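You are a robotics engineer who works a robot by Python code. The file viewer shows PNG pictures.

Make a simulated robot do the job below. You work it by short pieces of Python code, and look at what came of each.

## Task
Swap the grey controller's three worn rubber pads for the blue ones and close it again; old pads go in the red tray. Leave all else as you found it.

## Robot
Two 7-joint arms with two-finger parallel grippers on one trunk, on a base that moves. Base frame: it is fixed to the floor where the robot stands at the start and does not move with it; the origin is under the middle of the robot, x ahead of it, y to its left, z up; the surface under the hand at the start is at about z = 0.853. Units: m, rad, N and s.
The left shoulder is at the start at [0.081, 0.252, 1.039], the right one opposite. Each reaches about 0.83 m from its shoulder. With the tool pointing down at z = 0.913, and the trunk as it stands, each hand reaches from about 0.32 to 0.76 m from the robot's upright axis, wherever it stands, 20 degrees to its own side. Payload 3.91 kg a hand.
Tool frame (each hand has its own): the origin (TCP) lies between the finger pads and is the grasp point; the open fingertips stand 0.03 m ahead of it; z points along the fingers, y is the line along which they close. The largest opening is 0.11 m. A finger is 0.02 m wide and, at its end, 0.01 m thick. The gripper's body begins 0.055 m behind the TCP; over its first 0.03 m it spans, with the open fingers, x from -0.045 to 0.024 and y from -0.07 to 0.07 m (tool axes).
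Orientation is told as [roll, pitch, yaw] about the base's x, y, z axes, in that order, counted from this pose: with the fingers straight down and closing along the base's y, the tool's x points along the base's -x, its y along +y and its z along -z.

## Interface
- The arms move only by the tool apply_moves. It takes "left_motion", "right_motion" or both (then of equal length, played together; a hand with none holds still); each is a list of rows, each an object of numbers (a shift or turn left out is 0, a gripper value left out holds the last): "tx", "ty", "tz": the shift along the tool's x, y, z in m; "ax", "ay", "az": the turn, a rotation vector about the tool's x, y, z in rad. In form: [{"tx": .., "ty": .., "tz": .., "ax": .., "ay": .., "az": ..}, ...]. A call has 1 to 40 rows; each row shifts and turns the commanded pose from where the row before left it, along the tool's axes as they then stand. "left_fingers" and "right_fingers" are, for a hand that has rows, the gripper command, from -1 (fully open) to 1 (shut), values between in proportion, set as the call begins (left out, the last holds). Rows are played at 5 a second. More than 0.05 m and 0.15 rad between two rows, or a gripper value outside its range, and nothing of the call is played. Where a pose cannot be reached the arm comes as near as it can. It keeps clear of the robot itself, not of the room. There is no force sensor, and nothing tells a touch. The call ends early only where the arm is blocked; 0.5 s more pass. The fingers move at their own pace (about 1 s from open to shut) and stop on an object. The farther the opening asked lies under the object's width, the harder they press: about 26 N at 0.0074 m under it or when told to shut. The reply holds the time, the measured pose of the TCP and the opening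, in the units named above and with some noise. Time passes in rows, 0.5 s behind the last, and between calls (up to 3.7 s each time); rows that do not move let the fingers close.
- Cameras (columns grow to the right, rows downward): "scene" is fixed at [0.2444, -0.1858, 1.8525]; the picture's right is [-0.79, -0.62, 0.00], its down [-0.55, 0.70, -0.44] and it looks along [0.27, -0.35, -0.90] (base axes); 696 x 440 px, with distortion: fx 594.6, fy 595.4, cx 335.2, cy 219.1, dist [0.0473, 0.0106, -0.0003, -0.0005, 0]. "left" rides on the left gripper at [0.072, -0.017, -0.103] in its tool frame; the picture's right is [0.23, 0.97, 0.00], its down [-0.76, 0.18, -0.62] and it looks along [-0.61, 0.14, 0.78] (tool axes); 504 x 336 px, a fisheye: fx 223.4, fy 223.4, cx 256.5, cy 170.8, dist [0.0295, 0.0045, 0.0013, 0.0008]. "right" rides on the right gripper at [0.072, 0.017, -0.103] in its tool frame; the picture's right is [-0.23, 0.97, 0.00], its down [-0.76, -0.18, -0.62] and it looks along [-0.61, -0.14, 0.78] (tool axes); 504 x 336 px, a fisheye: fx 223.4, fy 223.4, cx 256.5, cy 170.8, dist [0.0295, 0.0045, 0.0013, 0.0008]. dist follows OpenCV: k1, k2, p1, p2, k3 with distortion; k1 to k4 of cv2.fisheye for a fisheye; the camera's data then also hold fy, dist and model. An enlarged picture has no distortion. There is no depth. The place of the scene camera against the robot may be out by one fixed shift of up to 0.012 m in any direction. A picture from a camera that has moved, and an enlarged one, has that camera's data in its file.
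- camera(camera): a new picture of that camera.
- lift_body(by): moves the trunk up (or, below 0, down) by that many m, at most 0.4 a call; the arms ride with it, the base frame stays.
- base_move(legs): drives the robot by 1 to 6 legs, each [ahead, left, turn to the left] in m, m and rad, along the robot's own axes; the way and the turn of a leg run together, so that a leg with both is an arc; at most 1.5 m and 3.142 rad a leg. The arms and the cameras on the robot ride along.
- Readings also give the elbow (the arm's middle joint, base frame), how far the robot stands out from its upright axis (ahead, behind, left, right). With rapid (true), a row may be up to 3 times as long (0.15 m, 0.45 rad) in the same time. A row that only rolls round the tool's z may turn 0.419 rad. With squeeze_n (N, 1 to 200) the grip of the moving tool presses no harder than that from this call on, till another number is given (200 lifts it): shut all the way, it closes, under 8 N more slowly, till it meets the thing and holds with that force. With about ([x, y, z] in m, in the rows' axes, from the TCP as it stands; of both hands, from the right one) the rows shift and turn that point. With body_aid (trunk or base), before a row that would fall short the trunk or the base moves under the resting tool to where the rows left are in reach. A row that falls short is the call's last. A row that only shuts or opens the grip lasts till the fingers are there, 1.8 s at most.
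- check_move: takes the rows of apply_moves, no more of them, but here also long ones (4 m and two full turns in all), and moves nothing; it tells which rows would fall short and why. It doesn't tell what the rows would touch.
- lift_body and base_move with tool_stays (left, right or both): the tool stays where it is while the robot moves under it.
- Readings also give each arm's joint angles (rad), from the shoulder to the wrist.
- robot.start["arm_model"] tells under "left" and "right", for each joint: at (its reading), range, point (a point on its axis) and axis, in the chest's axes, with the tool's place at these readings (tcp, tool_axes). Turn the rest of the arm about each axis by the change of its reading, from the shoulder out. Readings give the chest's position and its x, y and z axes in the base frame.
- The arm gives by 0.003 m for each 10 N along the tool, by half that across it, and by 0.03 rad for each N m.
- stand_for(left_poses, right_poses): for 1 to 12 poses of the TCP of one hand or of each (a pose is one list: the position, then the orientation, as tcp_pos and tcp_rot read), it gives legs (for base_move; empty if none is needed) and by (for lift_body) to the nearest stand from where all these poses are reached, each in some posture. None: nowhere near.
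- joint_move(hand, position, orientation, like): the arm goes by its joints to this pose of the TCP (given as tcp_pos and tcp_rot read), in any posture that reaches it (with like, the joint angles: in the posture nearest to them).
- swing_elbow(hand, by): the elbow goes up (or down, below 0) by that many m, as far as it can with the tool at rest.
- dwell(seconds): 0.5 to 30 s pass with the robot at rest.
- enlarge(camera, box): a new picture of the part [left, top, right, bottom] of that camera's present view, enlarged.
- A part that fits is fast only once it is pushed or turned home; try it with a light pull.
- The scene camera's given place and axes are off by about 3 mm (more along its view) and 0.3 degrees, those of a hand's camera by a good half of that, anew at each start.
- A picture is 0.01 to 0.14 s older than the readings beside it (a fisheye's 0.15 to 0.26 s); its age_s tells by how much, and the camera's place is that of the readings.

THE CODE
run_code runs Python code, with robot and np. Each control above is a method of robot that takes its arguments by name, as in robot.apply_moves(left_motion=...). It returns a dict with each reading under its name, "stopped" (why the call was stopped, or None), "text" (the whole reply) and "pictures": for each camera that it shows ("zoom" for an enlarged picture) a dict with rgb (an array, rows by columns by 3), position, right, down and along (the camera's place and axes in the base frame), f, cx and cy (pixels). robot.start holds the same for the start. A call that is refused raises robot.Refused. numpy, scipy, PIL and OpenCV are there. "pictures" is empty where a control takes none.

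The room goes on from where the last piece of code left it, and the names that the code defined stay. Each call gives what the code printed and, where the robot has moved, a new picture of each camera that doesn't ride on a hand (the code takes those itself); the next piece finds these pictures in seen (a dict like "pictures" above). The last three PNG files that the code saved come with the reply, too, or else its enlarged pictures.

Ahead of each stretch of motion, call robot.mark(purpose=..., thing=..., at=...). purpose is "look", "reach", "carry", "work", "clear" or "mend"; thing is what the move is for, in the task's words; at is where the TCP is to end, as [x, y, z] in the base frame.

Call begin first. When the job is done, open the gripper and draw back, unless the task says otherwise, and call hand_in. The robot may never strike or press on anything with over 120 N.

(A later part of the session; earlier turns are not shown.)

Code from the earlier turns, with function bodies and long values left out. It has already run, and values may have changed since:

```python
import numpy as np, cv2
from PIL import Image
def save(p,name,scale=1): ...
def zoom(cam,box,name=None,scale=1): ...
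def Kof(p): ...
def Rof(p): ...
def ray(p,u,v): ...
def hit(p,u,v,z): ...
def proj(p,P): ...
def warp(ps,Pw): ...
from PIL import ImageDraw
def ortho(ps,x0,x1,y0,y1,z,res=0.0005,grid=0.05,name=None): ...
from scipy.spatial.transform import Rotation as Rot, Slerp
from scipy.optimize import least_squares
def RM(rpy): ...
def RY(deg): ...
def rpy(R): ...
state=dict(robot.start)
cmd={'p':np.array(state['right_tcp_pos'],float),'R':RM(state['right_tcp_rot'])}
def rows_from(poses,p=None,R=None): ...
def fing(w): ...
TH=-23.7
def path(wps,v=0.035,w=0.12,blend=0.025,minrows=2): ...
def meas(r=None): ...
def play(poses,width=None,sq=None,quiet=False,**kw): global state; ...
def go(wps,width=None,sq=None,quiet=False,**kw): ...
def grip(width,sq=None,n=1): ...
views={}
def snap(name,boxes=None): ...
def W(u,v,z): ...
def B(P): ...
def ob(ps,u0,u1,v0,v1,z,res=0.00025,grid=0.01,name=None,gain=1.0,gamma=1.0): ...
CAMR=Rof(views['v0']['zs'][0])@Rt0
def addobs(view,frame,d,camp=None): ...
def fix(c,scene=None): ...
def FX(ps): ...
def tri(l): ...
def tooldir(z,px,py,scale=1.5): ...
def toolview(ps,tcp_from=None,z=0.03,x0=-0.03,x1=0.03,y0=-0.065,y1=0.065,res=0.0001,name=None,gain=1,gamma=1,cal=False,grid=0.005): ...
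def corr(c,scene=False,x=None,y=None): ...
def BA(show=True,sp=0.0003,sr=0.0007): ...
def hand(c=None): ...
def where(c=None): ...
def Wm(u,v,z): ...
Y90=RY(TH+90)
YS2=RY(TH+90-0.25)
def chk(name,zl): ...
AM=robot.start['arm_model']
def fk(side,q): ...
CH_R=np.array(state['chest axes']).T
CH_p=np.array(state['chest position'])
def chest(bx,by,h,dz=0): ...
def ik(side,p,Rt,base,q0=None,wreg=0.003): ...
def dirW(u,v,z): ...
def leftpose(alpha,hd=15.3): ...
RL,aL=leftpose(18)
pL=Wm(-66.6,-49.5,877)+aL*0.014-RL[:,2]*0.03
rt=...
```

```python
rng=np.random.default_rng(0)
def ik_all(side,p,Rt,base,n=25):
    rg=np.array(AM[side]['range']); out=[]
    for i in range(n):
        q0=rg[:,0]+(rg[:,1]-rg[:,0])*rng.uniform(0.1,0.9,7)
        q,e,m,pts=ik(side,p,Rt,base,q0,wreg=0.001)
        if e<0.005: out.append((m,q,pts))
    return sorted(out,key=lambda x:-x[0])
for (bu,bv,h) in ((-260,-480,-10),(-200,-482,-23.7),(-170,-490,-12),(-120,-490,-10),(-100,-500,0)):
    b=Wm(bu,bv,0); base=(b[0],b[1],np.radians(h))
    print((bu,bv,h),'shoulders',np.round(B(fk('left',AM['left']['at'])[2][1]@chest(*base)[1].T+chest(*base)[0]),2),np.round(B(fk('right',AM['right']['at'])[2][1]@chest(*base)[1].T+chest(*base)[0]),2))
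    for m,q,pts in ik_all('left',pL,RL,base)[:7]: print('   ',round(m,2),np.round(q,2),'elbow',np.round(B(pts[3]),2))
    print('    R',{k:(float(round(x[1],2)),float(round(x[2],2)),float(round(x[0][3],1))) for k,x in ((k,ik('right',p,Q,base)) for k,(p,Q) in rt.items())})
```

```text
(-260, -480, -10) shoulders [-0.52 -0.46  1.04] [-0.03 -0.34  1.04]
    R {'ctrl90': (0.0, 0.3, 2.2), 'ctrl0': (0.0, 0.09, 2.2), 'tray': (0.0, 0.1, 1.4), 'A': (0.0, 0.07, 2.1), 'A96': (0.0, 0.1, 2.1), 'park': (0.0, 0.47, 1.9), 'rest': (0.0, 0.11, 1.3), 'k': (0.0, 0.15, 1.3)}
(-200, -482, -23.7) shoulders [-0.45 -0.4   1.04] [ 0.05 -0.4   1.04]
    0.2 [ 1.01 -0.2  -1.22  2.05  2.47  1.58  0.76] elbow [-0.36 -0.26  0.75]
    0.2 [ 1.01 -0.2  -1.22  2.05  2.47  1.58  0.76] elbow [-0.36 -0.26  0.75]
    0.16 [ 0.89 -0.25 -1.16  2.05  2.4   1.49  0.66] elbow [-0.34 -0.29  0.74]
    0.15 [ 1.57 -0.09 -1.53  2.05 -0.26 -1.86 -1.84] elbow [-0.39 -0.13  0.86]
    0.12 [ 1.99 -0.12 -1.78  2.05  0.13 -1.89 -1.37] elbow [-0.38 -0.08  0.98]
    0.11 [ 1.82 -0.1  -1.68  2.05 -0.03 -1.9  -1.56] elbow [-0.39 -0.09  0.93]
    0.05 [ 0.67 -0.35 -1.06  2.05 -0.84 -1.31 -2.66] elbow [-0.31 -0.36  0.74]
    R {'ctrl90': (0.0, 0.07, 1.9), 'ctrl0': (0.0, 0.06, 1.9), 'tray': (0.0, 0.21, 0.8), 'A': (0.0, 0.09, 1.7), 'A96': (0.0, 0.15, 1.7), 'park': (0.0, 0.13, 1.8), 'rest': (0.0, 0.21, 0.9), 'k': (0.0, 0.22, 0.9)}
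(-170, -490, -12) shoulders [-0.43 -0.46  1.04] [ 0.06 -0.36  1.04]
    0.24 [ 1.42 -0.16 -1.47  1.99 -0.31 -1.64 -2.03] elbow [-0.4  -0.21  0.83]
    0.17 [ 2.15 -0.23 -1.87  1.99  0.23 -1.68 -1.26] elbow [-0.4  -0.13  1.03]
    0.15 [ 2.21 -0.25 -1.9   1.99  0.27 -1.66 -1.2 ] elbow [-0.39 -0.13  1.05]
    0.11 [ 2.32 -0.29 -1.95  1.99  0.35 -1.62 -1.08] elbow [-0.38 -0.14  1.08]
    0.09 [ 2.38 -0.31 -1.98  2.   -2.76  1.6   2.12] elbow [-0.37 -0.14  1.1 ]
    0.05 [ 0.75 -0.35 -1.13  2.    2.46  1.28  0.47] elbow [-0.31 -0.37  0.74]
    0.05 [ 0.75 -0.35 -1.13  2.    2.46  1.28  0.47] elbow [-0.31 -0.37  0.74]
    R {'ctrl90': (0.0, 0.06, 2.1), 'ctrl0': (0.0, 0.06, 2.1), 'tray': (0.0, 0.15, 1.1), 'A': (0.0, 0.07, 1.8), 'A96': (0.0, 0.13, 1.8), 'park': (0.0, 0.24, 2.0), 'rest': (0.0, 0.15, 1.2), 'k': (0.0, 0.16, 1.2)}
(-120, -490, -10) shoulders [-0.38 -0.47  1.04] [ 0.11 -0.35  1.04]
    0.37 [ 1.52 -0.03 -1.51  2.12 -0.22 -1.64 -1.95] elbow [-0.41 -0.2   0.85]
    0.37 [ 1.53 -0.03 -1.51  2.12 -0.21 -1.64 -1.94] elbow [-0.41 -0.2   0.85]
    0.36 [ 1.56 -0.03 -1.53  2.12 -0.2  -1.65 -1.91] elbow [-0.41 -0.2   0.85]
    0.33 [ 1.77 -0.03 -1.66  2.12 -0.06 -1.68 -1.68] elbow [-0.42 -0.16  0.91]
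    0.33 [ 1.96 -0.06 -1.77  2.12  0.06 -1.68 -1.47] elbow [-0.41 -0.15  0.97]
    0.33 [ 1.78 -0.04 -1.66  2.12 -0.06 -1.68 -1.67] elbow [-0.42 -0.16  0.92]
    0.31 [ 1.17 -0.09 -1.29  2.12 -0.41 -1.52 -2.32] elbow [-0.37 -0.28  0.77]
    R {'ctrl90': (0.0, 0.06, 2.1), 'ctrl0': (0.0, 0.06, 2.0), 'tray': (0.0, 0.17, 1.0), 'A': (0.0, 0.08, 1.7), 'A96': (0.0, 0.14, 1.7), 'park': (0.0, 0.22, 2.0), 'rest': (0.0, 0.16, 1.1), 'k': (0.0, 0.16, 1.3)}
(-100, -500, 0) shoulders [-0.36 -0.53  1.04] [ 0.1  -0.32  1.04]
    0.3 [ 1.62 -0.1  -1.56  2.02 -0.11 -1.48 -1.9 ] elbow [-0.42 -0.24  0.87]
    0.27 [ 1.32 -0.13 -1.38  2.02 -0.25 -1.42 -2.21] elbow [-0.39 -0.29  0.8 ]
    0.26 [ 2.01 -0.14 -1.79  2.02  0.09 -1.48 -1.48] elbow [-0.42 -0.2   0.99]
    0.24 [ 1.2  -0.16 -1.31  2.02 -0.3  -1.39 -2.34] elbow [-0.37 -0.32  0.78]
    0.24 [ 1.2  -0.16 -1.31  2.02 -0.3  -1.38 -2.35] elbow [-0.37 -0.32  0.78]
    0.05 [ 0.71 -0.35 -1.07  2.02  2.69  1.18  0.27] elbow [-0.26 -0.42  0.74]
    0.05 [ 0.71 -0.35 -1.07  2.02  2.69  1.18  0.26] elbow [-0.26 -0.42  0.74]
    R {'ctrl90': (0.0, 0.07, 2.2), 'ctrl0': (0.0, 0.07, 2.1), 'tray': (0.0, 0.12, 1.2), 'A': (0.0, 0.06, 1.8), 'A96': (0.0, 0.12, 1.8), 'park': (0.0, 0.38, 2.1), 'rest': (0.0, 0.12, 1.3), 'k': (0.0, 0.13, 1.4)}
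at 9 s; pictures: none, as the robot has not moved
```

```python
def best(side,p,Rt,base,q0):
    rg=np.array(AM[side]['range']); cp,cR=chest(*base); pl=cR.T@(p-cp); Rl=cR.T@Rt
    def f(q):
        a,b,_=fk(side,q); m=np.minimum(q-rg[:,0],rg[:,1]-q)
        return np.r_[(a-pl)*30,3*Rot.from_matrix(b.T@Rl).as_rotvec(),0.03*np.maximum(0.6-m,0),0.001*(q-q0)]
    s=least_squares(f,q0); q=s.x
    return q,np.linalg.norm(s.fun[:6]),np.minimum(q-rg[:,0],rg[:,1]-q).min(),fk(side,q)[2]@cR.T+cp
rt['hover']=(Wm(0,0,985),Y90); rt['resthover']=(Wm(-55,192,975),Y90); rt['B']=(Wm(75,134,884),RY(TH+28)); rt['strip']=(Wm(-117,84,890),RY(TH+121))
for (bu,bv,h) in ((-120,-490,-10),(-130,-490,-5)):
  for dz in (0,0.08):
    b=Wm(bu,bv,0); base=(b[0],b[1],np.radians(h),dz); print(bu,bv,h,dz)
    for k,(p,Q) in rt.items():
        q,e,m,pts=best('right',p,Q,base,np.array(state['right_joint angles'])); print('  ',k,round(e,3),round(m,2),np.round(q,2),np.round(B(pts[3]),2))
    q,e,m,pts=best('left',pL,RL,base,np.array([1.96,-0.06,-1.77,2.12,0.06,-1.68,-1.47])); print('   L',round(e,3),round(m,2),np.round(q,2),np.round(B(pts[3]),2))
save(views['v2']['full'],'a.png',2)
zoom('right',[340,20,480,230],'b.png',1.5);
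```

```text
-120 -490 -10 0
   ctrl90 0.0 0.33 [-0.55  2.23  1.26  2.09  1.82 -1.48 -0.2 ] [ 0.29 -0.09  1.13]
   ctrl0 0.0 0.2 [-0.59  2.37  1.3   2.03  1.83 -1.46  1.44] [ 0.25 -0.07  1.13]
   tray 0.0 0.53 [ 2.44  0.22 -1.92  1.02  1.95 -1.48  0.19] [ 0.07 -0.03  1.12]
   A 0.0 -0.28 [-0.73  2.85  1.36  1.7   1.8  -1.41  1.49] [ 0.1  -0.03  1.12]
   A96 0.0 -0.31 [-0.62  2.88  1.23  1.7  -1.24  1.3   3.03] [ 0.09 -0.04  1.15]
   park 0.0 0.47 [ 0.28  1.97  0.19  2.04  1.85 -1.28 -0.8 ] [ 0.39 -0.21  1.16]
   rest 0.0 0.51 [ 2.45  0.47 -1.91  1.14  1.89 -1.49 -0.72] [ 0.16 -0.03  1.12]
   k 0.0 0.51 [ 2.43  0.75 -1.91  1.28  1.81 -1.49 -0.85] [ 0.25 -0.05  1.1 ]
   hover 0.0 0.29 [-0.32  2.28  1.18  2.02  2.01 -1.52 -0.27] [ 0.29 -0.11  1.18]
   resthover 0.0 0.42 [ 2.54  0.44 -1.91  1.07  1.95 -1.59 -0.76] [ 0.15 -0.04  1.15]
   B 0.0 0.32 [-0.61  2.24  1.13  1.6   1.8  -1.43  0.39] [ 0.29 -0.08  1.11]
   strip 0.0 -0.08 [-0.7   2.64  1.29  1.59  1.82 -1.43 -0.84] [ 0.17 -0.03  1.12]
   L 0.0 0.34 [ 1.28 -0.07 -1.36  2.12 -0.35 -1.56 -2.2 ] [-0.39 -0.25  0.79]
-120 -490 -10 0.08
   ctrl90 0.0 0.4 [ 2.34  0.92 -1.84  2.11  1.6  -1.41 -0.16] [ 0.29 -0.08  1.15]
   ctrl0 0.0 0.46 [ 2.31  0.79 -1.81  2.05  1.61 -1.41  1.49] [ 0.25 -0.05  1.15]
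   tray 0.0 0.6 [ 2.26  0.24 -1.84  1.05  1.79 -1.41  0.23] [ 0.08 -0.02  1.15]
   A 0.0 0.6 [ 2.18  0.3  -1.74  1.69  1.58 -1.41  1.52] [ 0.1  -0.02  1.12]
   A96 0.0 0.6 [ 2.18  0.3  -1.74  1.69  1.58 -1.41 -0.05] [ 0.1  -0.02  1.12]
   park 0.0 0.47 [ 2.37  1.44 -1.93  2.04  1.53 -1.43 -0.73] [ 0.41 -0.21  1.12]
   rest 0.0 0.6 [ 2.28  0.49 -1.85  1.16  1.76 -1.41 -0.69] [ 0.16 -0.02  1.15]
   k 0.0 0.6 [ 2.22  0.76 -1.8   1.28  1.67 -1.41 -0.83] [ 0.25 -0.05  1.13]
   hover 0.0 0.33 [-0.57  2.23  1.25  2.1   1.8  -1.46 -0.2 ] [ 0.29 -0.09  1.2 ]
   resthover 0.0 0.55 [ 2.42  0.48 -1.92  1.15  1.87 -1.46 -0.71] [ 0.16 -0.03  1.19]
   B 0.0 0.6 [ 2.19  0.93 -1.76  1.6   1.59 -1.41  0.42] [ 0.3  -0.08  1.12]
   strip 0.0 -0.1 [-0.8   2.66  1.18  1.59  1.74 -1.27 -0.82] [ 0.16 -0.03  1.17]
   L 0.0 0.43 [ 1.27  0.03 -1.52  2.01 -0.44 -1.43 -1.98] [-0.41 -0.26  0.86]
-130 -490 -5 0
   ctrl90 0.0 0.33 [-0.39  2.08  1.09  2.18  1.83 -1.45 -0.21] [ 0.29 -0.09  1.13]
   ctrl0 0.0 0.36 [-0.53  2.2   1.25  2.13  1.82 -1.47  1.47] [ 0.26 -0.06  1.13]
   tray 0.0 0.52 [ 2.44  0.42 -1.88  1.21  1.88 -1.49  0.28] [ 0.09 -0.01  1.12]
   A 0.0 -0.13 [-0.71  2.7   1.33  1.83  1.79 -1.4   1.55] [ 0.1  -0.01  1.12]
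   A96 0.0 -0.13 [-0.71  2.7   1.33  1.83  1.79 -1.4  -0.02] [ 0.1  -0.01  1.12]
   park 0.0 0.42 [ 0.84  1.84 -0.3   2.09  1.78 -1.41 -0.82] [ 0.39 -0.22  1.12]
   rest 0.0 0.49 [ 2.46  0.67 -1.89  1.3   1.83 -1.52 -0.66] [ 0.17 -0.02  1.11]
   k 0.0 0.48 [ 2.44  0.94 -1.88  1.4   1.75 -1.53 -0.82] [ 0.25 -0.05  1.09]
   hover 0.0 0.4 [-0.13  2.15  0.99  2.11  2.03 -1.5  -0.28] [ 0.29 -0.11  1.18]
   resthover 0.0 0.39 [ 2.55  0.64 -1.87  1.23  1.88 -1.62 -0.69] [ 0.16 -0.02  1.14]
   B 0.0 0.5 [-0.54  2.07  1.07  1.7   1.77 -1.45  0.4 ] [ 0.29 -0.08  1.11]
   strip 0.0 0.09 [-0.67  2.47  1.25  1.72  1.8  -1.42 -0.79] [ 0.17 -0.02  1.12]
   L 0.0 0.27 [ 1.41 -0.14 -1.46  2.03 -0.26 -1.55 -2.08] [-0.4  -0.24  0.82]
-130 -490 -5 0.08
   ctrl90 0.0 0.31 [ 2.37  1.1  -1.87  2.2   1.59 -1.42 -0.16] [ 0.3  -0.08  1.15]
   ctrl0 0.0 0.36 [ 2.35  0.95 -1.85  2.15  1.6  -1.41  1.51] [ 0.26 -0.05  1.15]
   tray 0.0 0.6 [ 2.27  0.44 -1.83  1.24  1.74 -1.41  0.31] [ 0.09 -0.    1.15]
   A 0.0 0.6 [ 2.18  0.46 -1.74  1.82  1.56 -1.41  1.59] [0.1  0.   1.12]
   A96 0.0 0.6 [ 2.18  0.46 -1.74  1.82  1.56 -1.41  0.02] [0.1  0.   1.12]
   park 0.0 0.42 [ 1.26  1.65 -0.84  2.09  1.54 -1.39 -0.78] [ 0.39 -0.21  1.14]
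   rest 0.0 0.6 [ 2.29  0.68 -1.85  1.32  1.72 -1.41 -0.63] [ 0.17 -0.01  1.15]
   k 0.0 0.6 [ 2.24  0.95 -1.81  1.4   1.65 -1.41 -0.8 ] [ 0.25 -0.05  1.13]
   hover 0.0 0.32 [-0.43  2.08  1.1   2.19  1.8  -1.45 -0.2 ] [ 0.29 -0.09  1.21]
   resthover 0.0 0.53 [ 2.43  0.67 -1.89  1.31  1.82 -1.48 -0.65] [ 0.17 -0.02  1.19]
   B 0.0 0.59 [ 2.2   1.11 -1.77  1.69  1.57 -1.41  0.42] [ 0.3  -0.08  1.12]
   strip 0.0 0.6 [ 2.21  0.69 -1.76  1.72  1.59 -1.41 -0.76] [ 0.17 -0.01  1.13]
   L 0.0 0.34 [ 1.32 -0.06 -1.58  1.92 -0.4  -1.39 -1.96] [-0.42 -0.27  0.87]
at 9 s; pictures: a.png, b.png
```

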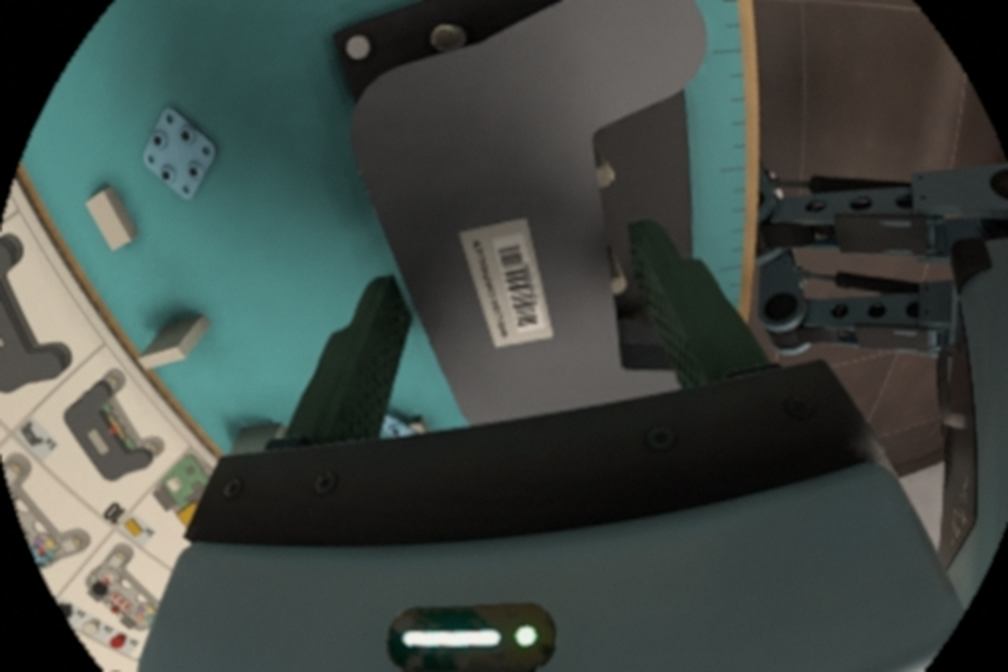

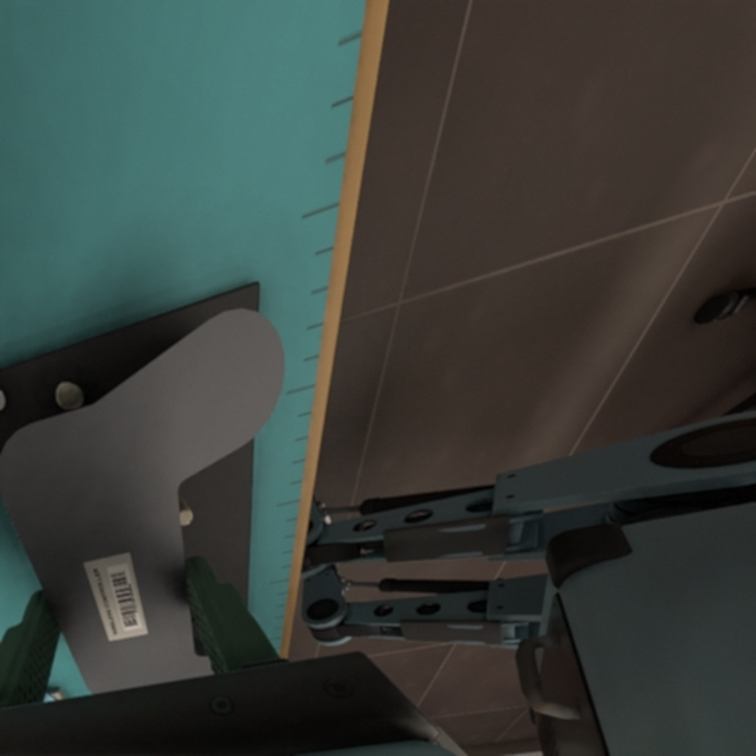

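```python
def best2(side,p,Rt,base,q0,br=True):
    rg=np.array(AM[side]['range']).copy(); cp,cR=chest(*base); pl=cR.T@(p-cp); Rl=cR.T@Rt
    if side=='right' and br: rg[1,0]=1.4
    def f(q):
        a,b,pts=fk(side,q); m=np.minimum(q-rg[:,0],rg[:,1]-q); e=0
        if side=='left':
            eb=B(pts[3]@cR.T+cp); e=max(0,min(0.97-eb[2],eb[1]+0.21))
        return np.r_[(a-pl)*30,3*Rot.from_matrix(b.T@Rl).as_rotvec(),0.1*np.maximum(0.5-m,0)**2*2,0.001*(q-q0),e*2]
    s=least_squares(f,q0,max_nfev=60); q=s.x
    return q,np.linalg.norm(s.fun[:6]),np.minimum(q-rg[:,0],rg[:,1]-q).min(),fk(side,q)[2]@cR.T+cp
for (bu,bv,h) in ((-130,-490,-5),(-170,-490,-5),(-170,-490,0),(-200,-470,-8),(-150,-480,3)):
  for dz in (0,0.09):
    b=Wm(bu,bv,0); base=(b[0],b[1],np.radians(h),dz)
    o={k:best2('right',p,Q,base,np.array([-0.3,2.1,1.0,2.0,1.8,-1.5,0.])) for k,(p,Q) in rt.items() if k in('ctrl0','tray','A','hover','resthover','strip')}
    q,e,m,pts=best2('left',pL,RL,base,np.array([1.96,-0.06,-1.77,2.12,0.06,-1.68,-1.47]))
    print(bu,bv,h,dz,{k:float(round(x[2],2)) for k,x in o.items()},'L',round(e,3),round(m,2),np.round(q,2),np.round(B(pts[3]),2))
```

```text
-130 -490 -5 0 {'ctrl0': 0.38, 'tray': -0.13, 'A': -0.11, 'hover': 0.4, 'resthover': 0.08, 'strip': 0.12} L 0.0 0.24 [ 1.96 -0.16 -1.77  2.03  0.07 -1.6  -1.5 ] [-0.42 -0.17  0.97]
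-130 -490 -5 0.09 {'ctrl0': 0.36, 'tray': -0.12, 'A': -0.12, 'hover': 0.32, 'resthover': 0.12, 'strip': 0.1} L 0.0 0.29 [ 1.67 -0.11 -1.85  1.91 -0.21 -1.5  -1.56] [-0.42 -0.2   0.97]
-170 -490 -5 0 {'ctrl0': 0.34, 'tray': -0.02, 'A': 0.01, 'hover': 0.38, 'resthover': 0.17, 'strip': 0.23} L 0.001 0.12 [ 1.95 -0.28 -1.76  1.91  0.08 -1.61 -1.5 ] [-0.42 -0.17  0.97]
-170 -490 -5 0.09 {'ctrl0': 0.32, 'tray': -0.02, 'A': -0.01, 'hover': 0.29, 'resthover': 0.21, 'strip': 0.2} L 0.0 0.23 [ 1.24 -0.17 -1.57  1.79 -0.46 -1.35 -1.98] [-0.42 -0.28  0.87]
-170 -490 0 0 {'ctrl0': 0.26, 'tray': 0.14, 'A': 0.14, 'hover': 0.31, 'resthover': 0.31, 'strip': 0.37} L 0.001 0.09 [ 1.52 -0.31 -1.57  1.86 -0.19 -1.51 -1.95] [-0.41 -0.24  0.86]
-170 -490 0 0.09 {'ctrl0': 0.24, 'tray': 0.13, 'A': 0.11, 'hover': 0.22, 'resthover': 0.36, 'strip': 0.33} L 0.001 0.17 [ 1.2  -0.23 -1.57  1.74 -0.46 -1.28 -2.03] [-0.41 -0.31  0.87]
-200 -470 -8 0 {'ctrl0': 0.29, 'tray': 0.01, 'A': 0.03, 'hover': 0.34, 'resthover': 0.19, 'strip': 0.25} L 0.001 0.1 [ 1.4  -0.3  -1.53  1.9  -0.33 -1.63 -2.02] [-0.4  -0.21  0.83]
-200 -470 -8 0.09 {'ctrl0': 0.27, 'tray': 0.01, 'A': 0.01, 'hover': 0.25, 'resthover': 0.23, 'strip': 0.22} L 0.001 0.11 [ 1.64 -0.29 -1.88  1.77 -0.2  -1.59 -1.53] [-0.42 -0.17  0.97]
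-150 -480 3 0 {'ctrl0': 0.2, 'tray': 0.19, 'A': 0.15, 'hover': 0.25, 'resthover': 0.36, 'strip': 0.41} L 0.001 0.12 [ 1.49 -0.29 -1.57  1.91 -0.19 -1.49 -1.99] [-0.41 -0.25  0.85]
-150 -480 3 0.09 {'ctrl0': 0.18, 'tray': 0.18, 'A': 0.12, 'hover': 0.16, 'resthover': 0.42, 'strip': 0.37} L 0.0 0.2 [ 1.17 -0.2  -1.57  1.79 -0.46 -1.25 -2.08] [-0.4  -0.32  0.86]
at 9 s; pictures: none, as the robot has not moved
```

```python
robot.mark(purpose='clear',thing="grey controller",at=list(Wm(-1,0,965)))
play([(cmd['p'],cmd['R'])]*2+path([(Wm(-1,-0.5,965),YS2)],v=0.02),width=0.08)
robot.mark(purpose='reach',thing="grey controller's front shell, for the left hand to hold",at=list(Wm(-1,0,965)))
r=robot.base_move(legs=[[-0.078,-0.152,0.035]],tool_stays='right'); state=r
print(r['text'])
v=snap('v8'); where(v['full']); save(v['full'],'a.png',2)
```

```text
t 10.6 n 6 tcp [ 0.3179 -0.4773  0.9657] rot deg [-0.11 -0.11 65.89] err mm [ 0.96 -0.42  0.7 ] w 0.0805 q [1.429, 1.913, -0.607, 2.189, 1.908, -1.648, -0.749]
t: 14.6
left_tcp_pos: [0.4201, -0.147, 1.0384]
left_tcp_rot: [-0.001, 0.001, 0.032]
left_grip_width: 0.1101
left_joint angles: [2.431, 0.133, -1.37, 1.401, -1.332, 1.843, -1.813]
left_elbow: [0.3109, 0.1253, 1.1387]
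right_tcp_pos: [0.3136, -0.4787, 0.964]
right_tcp_rot: [0.004, -0.002, 1.155]
right_grip_width: 0.0805
right_joint angles: [1.808, 1.218, -0.766, 2.239, 1.789, -2.016, -0.099]
right_elbow: [0.1526, -0.7016, 1.014]
trunk travel left (down, up): [-0.303, 0.211]
robot x, y, heading: [-0.0771, -0.1543, 0.031]
stands out: [0.544, 0.315, 0.335, 0.634]
chest position: [-0.015, -0.1511, 1.0526]
chest axes: [[0.8338, 0.0268, -0.5514], [-0.0321, 0.9995, 0.0002], [0.5511, 0.0175, 0.8343]]
cam-tcp bench [  1.7  -3.  964.4] tip [  1.7  -3.2 934.4] yaw 89.99 | cmd [ -1.   -0.5 965. ] | read [  2.   -2.8 964. ] | rot err tool deg [-0.28  0.   -0.24]
at 15 s; pictures: scene, a.png
```

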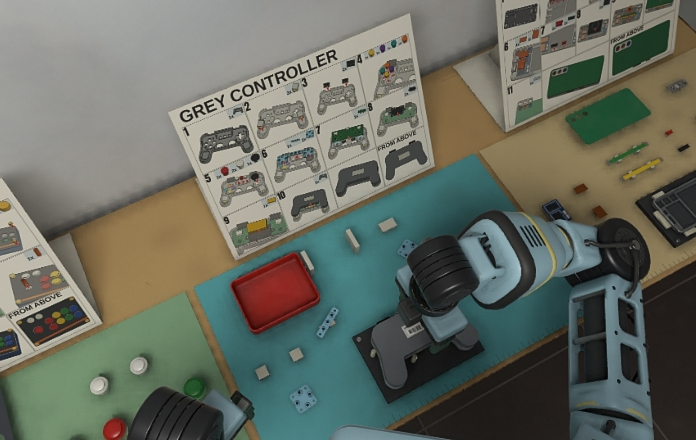

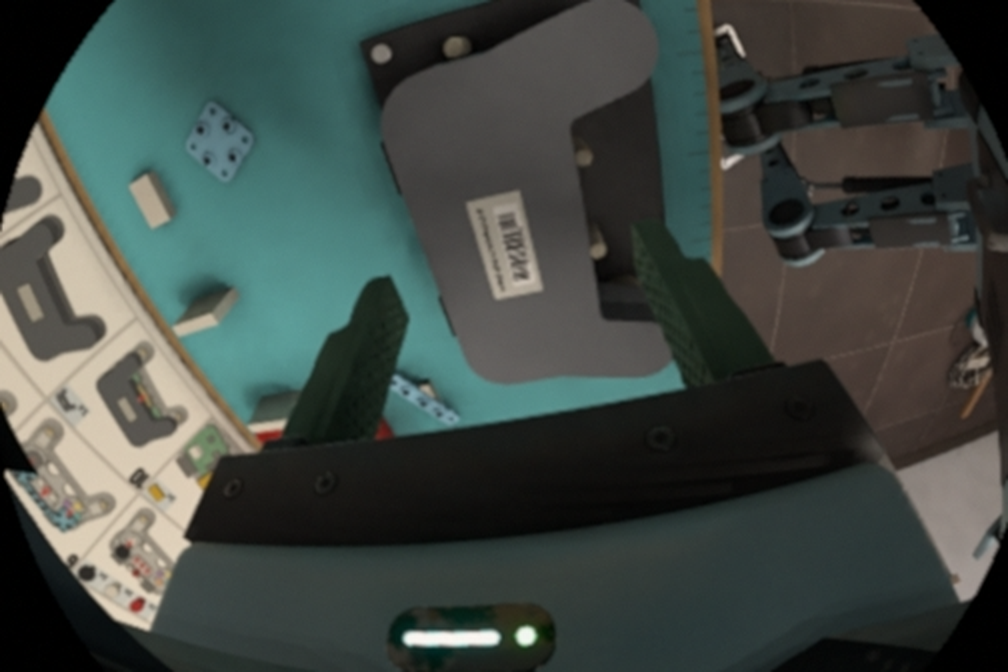

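```python
ob(FX(views['v8']['zs']),-0.1,0.1,-0.08,0.05,0.9075,res=0.00017,name='a.png',gain=1.6);
lz=[zoom('left',[x,y,x+110,y+110]) for x in (110,210,300) for y in (70,140)]
CAMpL=np.array([0.072,-0.017,-0.103]); CAMRL=np.diag([-1,1,1])@CAMR@np.diag([1,-1,1])
def toolviewL(ps,z=0.03,x0=-0.03,x1=0.03,y0=-0.065,y1=0.065,res=0.0001,name=None,gain=1,off=np.zeros(3),grid=0.005):
    c=ps[0]; Rt=Rof(c).T@CAMRL; pt=c['position']-Rt@(CAMpL+off)
    X,Y=np.meshgrid(x1-np.arange(int(round((x1-x0)/res)))*res,y0+np.arange(int(round((y1-y0)/res)))*res,indexing='ij')
    a=warp(ps,np.stack([X,Y,np.full_like(X,z)],-1)@Rt.T+pt); a=np.clip(a*float(gain),0,255).astype(np.uint8)
    im=Image.fromarray(a); d=ImageDraw.Draw(im)
    for x in np.arange(np.ceil(x0/grid)*grid,x1,grid):
        v=(x1-x)/res; d.text((2,v-5),f'{x*1e3:.0f}',fill=(255,255,0))
        for y in np.arange(np.ceil(y0/grid)*grid,y1,grid):
            u=(y-y0)/res; d.line([u-2,v,u+2,v],fill=(255,255,0)); d.line([u,v-2,u,v+2],fill=(255,255,0))
    for y in np.arange(np.ceil(y0/grid)*grid,y1,grid): d.text(((y-y0)/res-8,2),f'{y*1e3:.0f}',fill=(255,255,0))
    if name: im.save(name)
toolviewL(lz,x0=-0.02,x1=0.02,name='b.png',gain=1.6)
bs=state['robot x, y, heading']; base=(bs[0],bs[1],bs[2],0.001)
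pre=pL-aL*0.05+np.array([0,0,0.05])
qg,e,m,pts=best2('left',pL,RL,base,np.array([1.96,-0.15,-1.77,2.0,0.06,-1.5,-1.47])); print(np.round(qg,2),e,m,np.round(B(pts),3))
qp,e,m,pts=ik('left',pre,RL,base,qg); print(np.round(qp,2),e,m,np.round(B(pts[3]),3))
q0=np.array(state['left_joint angles']); cp,cR=chest(*base)
for t in np.linspace(0,1,11):
    a,b,pts=fk('left',q0+(qp-q0)*t); a=cR@a+cp; b=cR@b
    print(round(t,1),'tip',np.round(B(a+b[:,2]*0.03),3),'cam',np.round(B(a+b@CAMpL),3),'elbow',np.round(B(cR@pts[3]+cp),2))
```

```text
[ 1.55 -0.24 -1.57  1.93 -0.16 -1.49 -1.94] 0.0006450153764612555 0.16503863335857183 [[-0.337 -0.497  1.041]
 [-0.4   -0.527  1.041]
 [-0.413 -0.444  0.986]
 [-0.415 -0.245  0.862]
 [-0.316 -0.225  0.879]
 [-0.118 -0.238  0.945]
 [-0.104 -0.187  0.928]]
[ 1.58 -0.26 -1.52  2.13 -0.11 -1.7  -2.  ] 2.5775425299942366e-06 0.14214594709170714 [-0.41  -0.239  0.872]
0.0 tip [-0.342 -0.036  1.007] cam [-0.296 -0.093  1.14 ] elbow [-0.55 -0.24  1.14]
0.1 tip [-0.236 -0.037  0.975] cam [-0.245 -0.101  1.112] elbow [-0.54 -0.23  1.11]
0.2 tip [-0.138 -0.055  0.973] cam [-0.199 -0.116  1.098] elbow [-0.53 -0.22  1.08]
0.3 tip [-0.06  -0.076  0.997] cam [-0.161 -0.133  1.096] elbow [-0.52 -0.22  1.05]
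0.4 tip [-0.011 -0.088  1.034] cam [-0.134 -0.146  1.101] elbow [-0.51 -0.21  1.02]
0.5 tip [ 0.012 -0.086  1.068] cam [-0.118 -0.154  1.108] elbow [-0.49 -0.21  1.  ]
0.6 tip [ 0.013 -0.071  1.085] cam [-0.11  -0.156  1.109] elbow [-0.48 -0.21  0.97]
0.7 tip [ 0.    -0.053  1.075] cam [-0.109 -0.155  1.102] elbow [-0.46 -0.21  0.94]
0.8 tip [-0.021 -0.043  1.039] cam [-0.111 -0.157  1.086] elbow [-0.45 -0.22  0.92]
0.9 tip [-0.047 -0.052  0.985] cam [-0.115 -0.164  1.063] elbow [-0.43 -0.23  0.89]
1.0 tip [-0.076 -0.084  0.927] cam [-0.12  -0.18   1.037] elbow [-0.41 -0.24  0.87]
at 15 s; pictures: a.png, b.png
```

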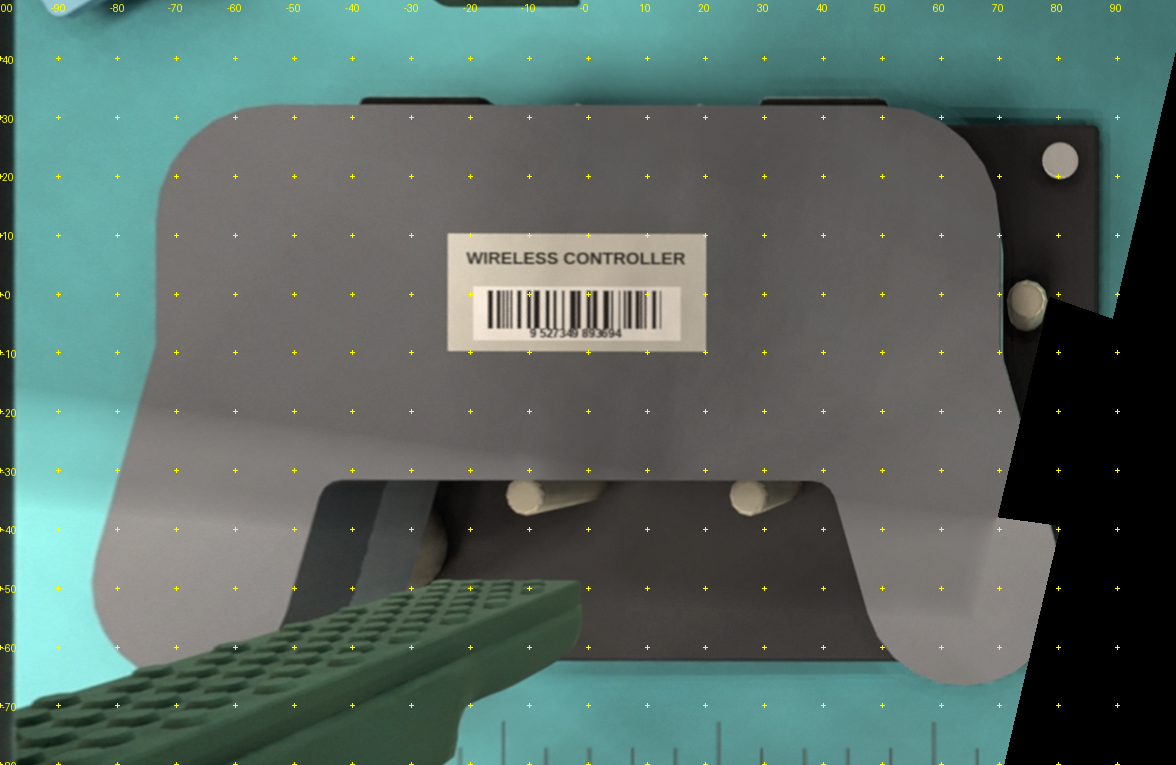

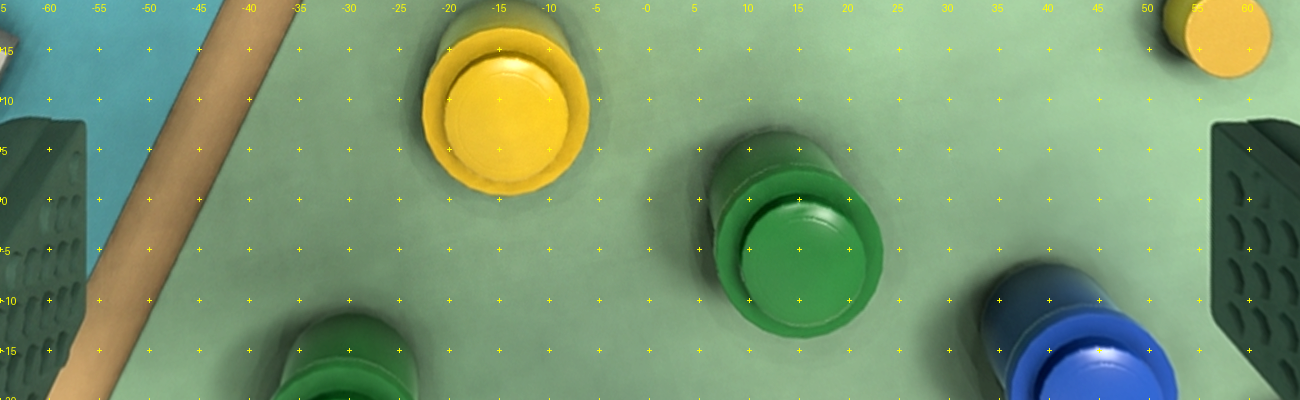

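```python
def sweep(q0,q1,show=False):
    o=[]
    for t in np.linspace(0,1,21):
        a,b,pts=fk('left',q0+(q1-q0)*t); a=cR@a+cp; b=cR@b
        tips=[B(a+b@np.array([0,s*0.07,z])) for s in(-1,1) for z in (0.03,-0.06)]
        o.append(np.array(tips))
        if show and round(t*20)%2==0: print(round(t,1),'tcp',np.round(B(a),3),'elbow',np.round(B(cR@pts[3]+cp),2))
    o=np.concatenate(o)
    d=np.linalg.norm(np.maximum(np.abs(o-[0,0,1.1])-[0.05,0.075,0.17],0),axis=1).min()
    return d,o[:,2].min(),o[:,1].max()
for (u,v,z) in ((-170,-90,980),(-200,-70,980),(-230,-40,980),(-160,-120,970),(-130,-130,970)):
    for hd,al in ((15.4,18),(35,25),(50,35),(30,45)):
        Q,_=leftpose(al,hd); p=Wm(u,v,z)
        q,e,m,pts=best2('left',p,Q,base,np.array([1.8,-0.2,-1.6,2.0,-0.1,-1.5,-1.8]))
        print((u,v,z),hd,al,round(e,3),round(m,2),np.round(q,2),np.round(sweep(q0,q),3))
```

```text
(-170, -90, 980) 15.4 18 0.0 0.22 [ 2.19  0.02 -1.6   2.29  0.32 -1.55 -1.54] [0.    0.967 0.   ]
(-170, -90, 980) 35 25 0.0 0.24 [ 2.02  0.19 -1.4   2.28  0.57 -1.18 -2.01] [0.015 0.967 0.008]
(-170, -90, 980) 50 35 0.0 0.36 [ 1.94  0.19 -1.23  2.15  1.01 -1.13 -2.51] [0.021 0.963 0.039]
(-170, -90, 980) 30 45 0.0 0.4 [ 2.15  0.07 -1.32  2.12  1.   -1.4  -2.07] [0.    0.959 0.041]
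(-200, -70, 980) 15.4 18 0.0 0.23 [ 1.97  0.12 -1.45  2.29  0.25 -1.5  -1.8 ] [0.001 0.963 0.021]
(-200, -70, 980) 35 25 0.0 0.27 [ 2.03  0.28 -1.4   2.25  0.62 -1.07 -2.07] [0.033 0.967 0.025]
(-200, -70, 980) 50 35 0.0 0.4 [ 2.12  0.32 -1.38  2.11  1.13 -0.9  -2.53] [0.044 0.963 0.047]
(-200, -70, 980) 30 45 0.0 0.42 [ 1.95  0.09 -1.17  2.09  0.94 -1.52 -2.27] [0.007 0.959 0.069]
(-230, -40, 980) 15.4 18 0.0 0.28 [ 1.95  0.22 -1.42  2.23  0.28 -1.37 -1.87] [0.015 0.965 0.045]
(-230, -40, 980) 35 25 0.0 0.35 [ 2.03  0.36 -1.39  2.17  0.7  -0.95 -2.19] [0.053 0.967 0.053]
(-230, -40, 980) 50 35 0.0 0.47 [ 2.48  0.37 -1.75  2.02  1.32 -0.5  -2.54] [0.056 0.963 0.056]
(-230, -40, 980) 30 45 0.0 0.49 [ 1.89  0.13 -1.09  2.02  0.95 -1.5  -2.43] [0.026 0.959 0.096]
(-160, -120, 970) 15.4 18 0.0 0.16 [ 2.31 -0.05 -1.69  2.35  0.35 -1.61 -1.35] [ 0.     0.961 -0.005]
(-160, -120, 970) 35 25 0.001 0.16 [ 2.06  0.16 -1.47  2.36  0.51 -1.24 -1.88] [ 0.004  0.957 -0.005]
(-160, -120, 970) 50 35 0.0 0.27 [ 1.97  0.19 -1.3   2.25  0.94 -1.13 -2.38] [0.025 0.953 0.008]
(-160, -120, 970) 30 45 0.0 0.31 [ 2.24  0.06 -1.41  2.2   1.   -1.36 -1.9 ] [0.    0.949 0.008]
(-130, -130, 970) 15.4 18 0.0 0.2 [ 2.31 -0.16 -1.67  2.31  0.37 -1.67 -1.33] [ 0.     0.961 -0.005]
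(-130, -130, 970) 35 25 0.0 0.18 [ 2.14  0.05 -1.53  2.33  0.49 -1.28 -1.76] [ 0.     0.957 -0.005]
(-130, -130, 970) 50 35 0.0 0.28 [ 1.96  0.09 -1.31  2.24  0.88 -1.19 -2.32] [ 0.01   0.953 -0.002]
(-130, -130, 970) 30 45 0.0 0.34 [ 2.49 -0.02 -1.55  2.17  1.06 -1.19 -1.71] [ 0.     0.949 -0.005]
at 15 s; pictures: none, as the robot has not moved
```

```python
RL,aL=leftpose(16,15.4); tipL=Wm(-66.8,-49.5,875.4)+aL*0.0132; pL=tipL-RL[:,2]*0.03
Q,_=leftpose(25,35); p=Wm(-200,-70,980)
robot.mark(purpose='reach',thing="grey controller's front shell, by its left handle",at=list(pL))
r=robot.joint_move(hand='left',position=list(p),orientation=list(rpy(Q)),like=[2.03,0.28,-1.4,2.25,0.62,-1.07,-2.07]); state=r
print(r['text'])
cmdL={'p':p,'R':Q}
print(np.round((np.array(r['left_tcp_pos'])-p)*1e3,1),np.degrees(Rot.from_matrix(Q.T@RM(r['left_tcp_rot'])).as_rotvec()))
def pathL(wps,**kw):
    global cmd
    keep=cmd; cmd=cmdL
    try: return path(wps,**kw)
    finally: cmd=keep
preL=pL-aL*0.045+np.array([0,0,0.012])
PL=pathL([(pL-aL*0.065+np.array([0,0,0.04]),RL),(preL,RL)],v=0.03)
print(robot.check_move(left_motion=rows_from(PL+[(pL,RL)],cmdL['p'],cmdL['R']))['text'])
```

```text
t: 19.6
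left_tcp_pos: [0.3334, -0.2658, 0.9805]
left_tcp_rot: [-0.004, 1.135, 2.113]
left_grip_width: 0.1101
left_joint angles: [2.042, 0.279, -1.417, 2.234, 0.616, -1.056, -2.063]
left_elbow: [0.319, 0.1748, 1.0145]
right_tcp_pos: [0.3134, -0.4787, 0.964]
right_tcp_rot: [0.004, -0.002, 1.155]
right_grip_width: 0.0805
right_joint angles: [1.803, 1.22, -0.766, 2.241, 1.785, -2.011, -0.103]
right_elbow: [0.1523, -0.7024, 1.0181]
trunk travel left (down, up): [-0.303, 0.211]
robot x, y, heading: [-0.0771, -0.1543, 0.031]
stands out: [0.48, 0.315, 0.383, 0.634]
chest position: [-0.0161, -0.1499, 1.0545]
chest axes: [[0.8346, 0.0268, -0.5502], [-0.032, 0.9995, 0.0001], [0.5499, 0.0175, 0.835]]
[0.1 0.9 0.5] [0.01706432 0.03090731 0.09878172]
left hand would fall short: row 5, 6 (row 5: the arm would meet the robot's body; short by 0.019 m and 0.052 rad; another posture of the arm reaches the last pose; with body_aid the robot looks for a place from which the rows are in reach)
at 20 s; pictures: scene
```

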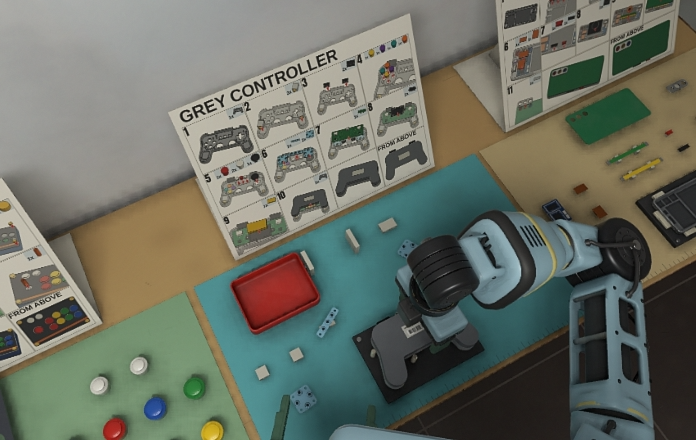

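```python
def playL(poses,width=None,right=None,rwidth=None,sq=None):
    global state
    a=dict(left_motion=rows_from(poses,cmdL['p'],cmdL['R']))
    if width is not None: a['left_fingers']=fing(width)
    if right is not None:
        a['right_motion']=rows_from(right)
        if rwidth is not None: a['right_fingers']=fing(rwidth)
    if sq is not None: a['squeeze_n']=sq
    r=robot.apply_moves(**a); state=r
    cmdL['p'],cmdL['R']=poses[-1]
    if right is not None: cmd['p'],cmd['R']=right[-1]
    if r['stopped']: print('STOPPED',r['stopped'],r['text'])
    pl=np.array(r['left_tcp_pos']); Rl=RM(r['left_tcp_rot'])
    print('t',r['t'],'L tip',np.round(B(pl+Rl[:,2]*0.03)*1e3,1),'cmd tip',np.round(B(cmdL['p']+cmdL['R'][:,2]*0.03)*1e3,1),'rot err',np.round(np.degrees(Rot.from_matrix(cmdL['R'].T@Rl).as_rotvec()),2),'w',r['left_grip_width'],r['left_joint angles'],'elbow',np.round(B(r['left_elbow']),3))
    return r
preL=pL-aL*0.018+np.array([0,0,0.010])
PL=pathL([(pL-aL*0.022+np.array([0,0,0.062]),RL),(preL,RL)],v=0.028,blend=0.02)
t=robot.check_move(left_motion=rows_from(PL+[(pL,RL)],cmdL['p'],cmdL['R']))['text']; print(t)
for p_,Q_ in PL: print(np.round(B(p_+Q_@[-0.01,0.035,0.03])*1e3),np.round(B(p_+Q_@[-0.01,-0.035,0.03])*1e3))
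```

```text
every row is in reach
[-148.  -71.  956.] [-207.  -33.  956.]
[-129.  -71.  951.] [-189.  -35.  951.]
[-105.  -71.  945.] [-167.  -39.  945.]
[-81. -70. 939.] [-145.  -43.  939.]
[-57. -70. 933.] [-123.  -47.  933.]
[-40. -69. 922.] [-107.  -50.  922.]
[-36. -68. 900.] [-103.  -49.  900.]
[-35. -67. 883.] [-103.  -48.  883.]
[-35. -66. 876.] [-103.  -47.  876.]
at 20 s; pictures: scene
```

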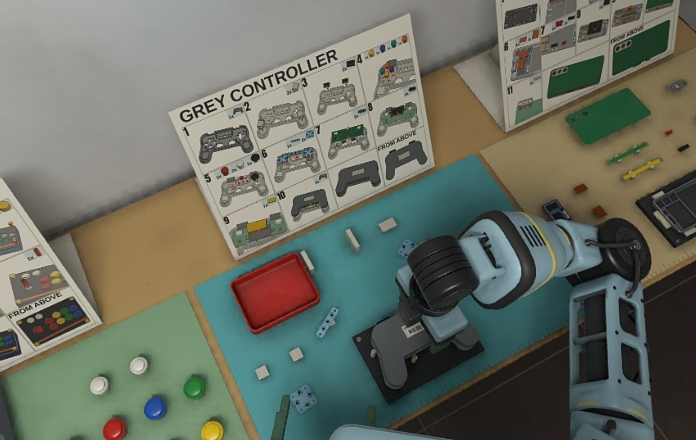

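```python
playL(PL,width=0.052)
Lf=robot.camera(camera='left')['pictures']['left']; save(Lf,'a.png',2)
lz=[zoom('left',[x,y,x+110,y+110]) for x in (150,240) for y in (30,110)]
offL=np.array([0.0006,0.0004,0.0029])
def FXL(ps):
    o=[]
    for c in ps:
        d=dict(c); d['position']=c['position']+Rof(c).T@CAMRL@offL; o.append(d)
    return o
ob(FXL(lz),-0.11,0.03,-0.09,0.05,0.9075,res=0.00015,name='b.png',gain=1.5);
zoom('left',[200,70,310,180],'c.png',1.8);
```

```text
t 21.7 L tip [-67.4 -54.1 885.4] cmd tip [-68.1 -54.1 885.4] rot err [ 0.34 -0.09  0.02] w 0.0517 [1.834, -0.251, -1.733, 1.988, -0.033, -1.559, -1.632] elbow [-0.431 -0.211  0.939]
at 22 s; pictures: scene, a.png, b.png, c.png
```

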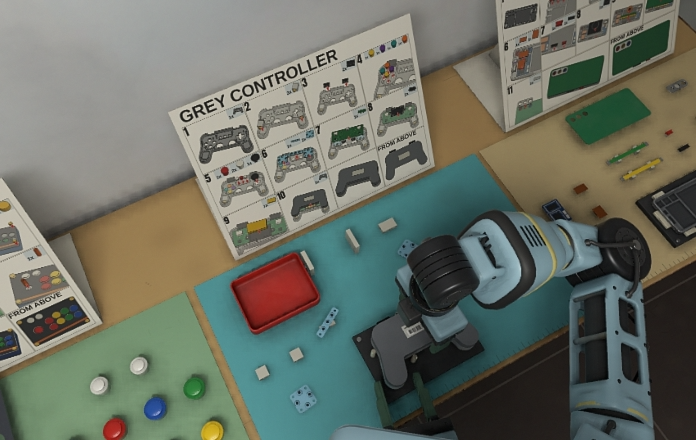

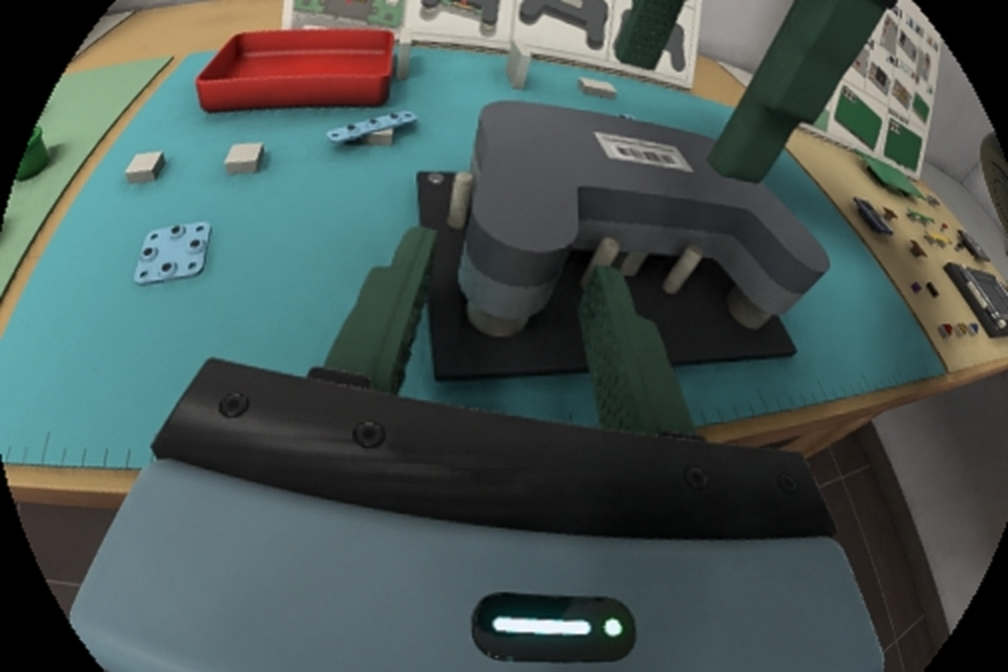

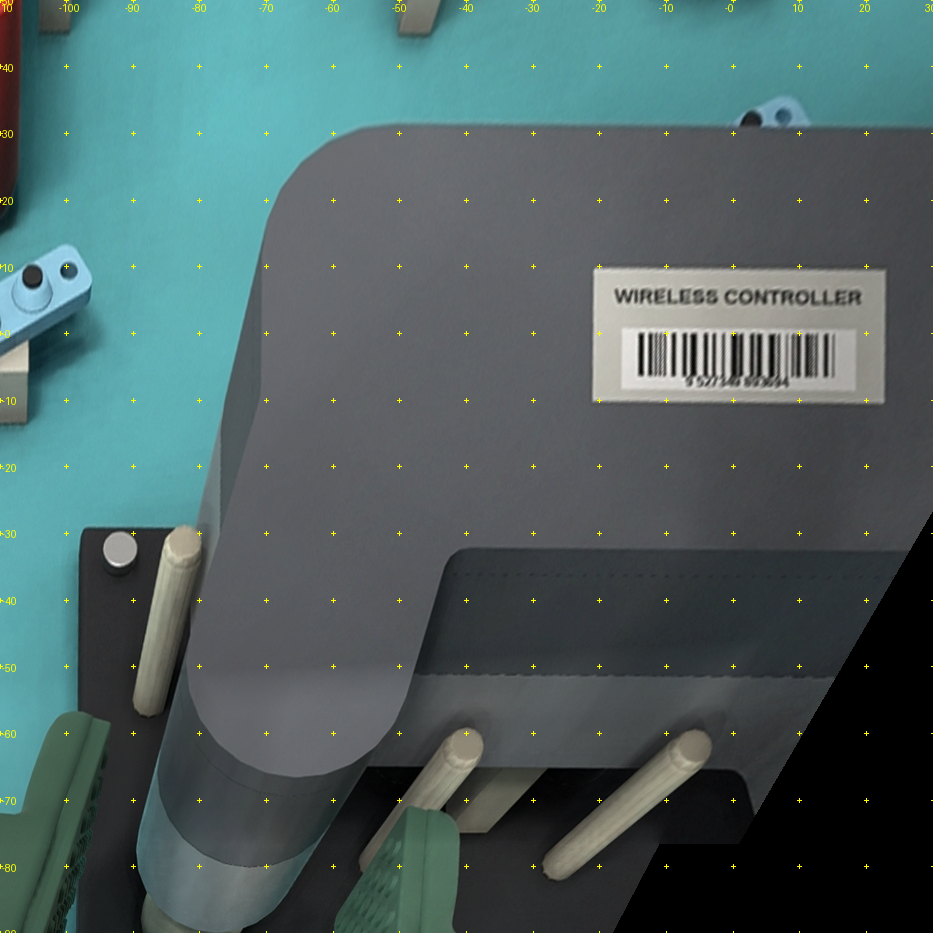

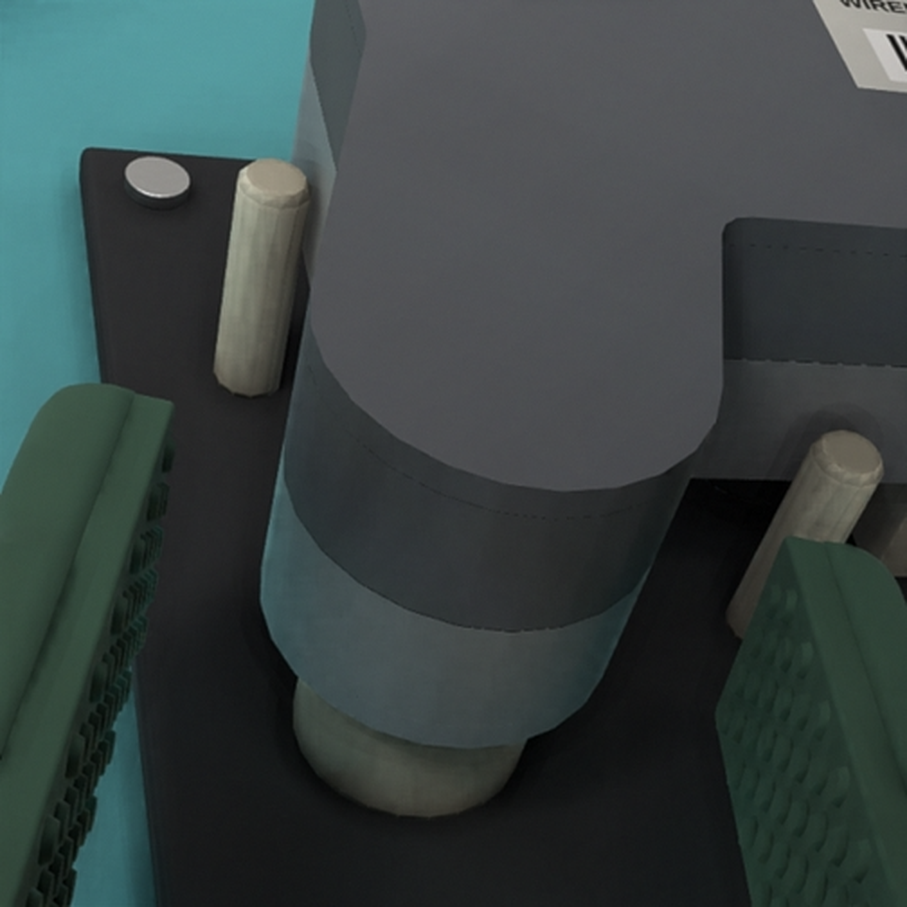

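```python
c=FXL(lz)[0]; cb=B(c['position']); print('cam',cb)
for va in (-0.0512,-0.065):
    s=(-0.0323-cb[1])/(va-cb[1]); print('z',cb[2]+(0.9075-cb[2])*s)
RtL=Rof(lz[0]).T@CAMRL; ptL=lz[0]['position']-RtL@CAMpL
print('cam-derived tip',B(ptL+RtL[:,2]*0.03)*1e3,np.degrees(Rot.from_matrix(cmdL['R'].T@RtL).as_rotvec()))
hc=Wm(-64.7,-49.7,884); print('handle centre in tool',RtL.T@(hc-ptL)*1e3,' expected',cmdL['R'].T@(Wm(-66.8,-49.5,884)-cmdL['p'])*1e3)
ob(FXL(lz),-0.1,-0.03,-0.08,0.0,0.9075,res=0.0001,name='a.png',gain=1.5,grid=0.005);
toolviewL(lz,x0=-0.02,x1=0.02,name='b.png',gain=1.6,y0=-0.04,y1=0.04)
```

```text
cam [-0.10970357 -0.15196493  0.9917777 ]
z 0.8916924300766382
z 0.8758104320243106
cam-derived tip [-66.21903933 -54.89949708 886.12779908] [0.18698289 0.01285609 0.02099068]
handle centre in tool [-0.55070142  0.10196466 35.79770412]  expected [-0.02270707 -0.         34.99994844]
at 22 s; pictures: a.png, b.png
```

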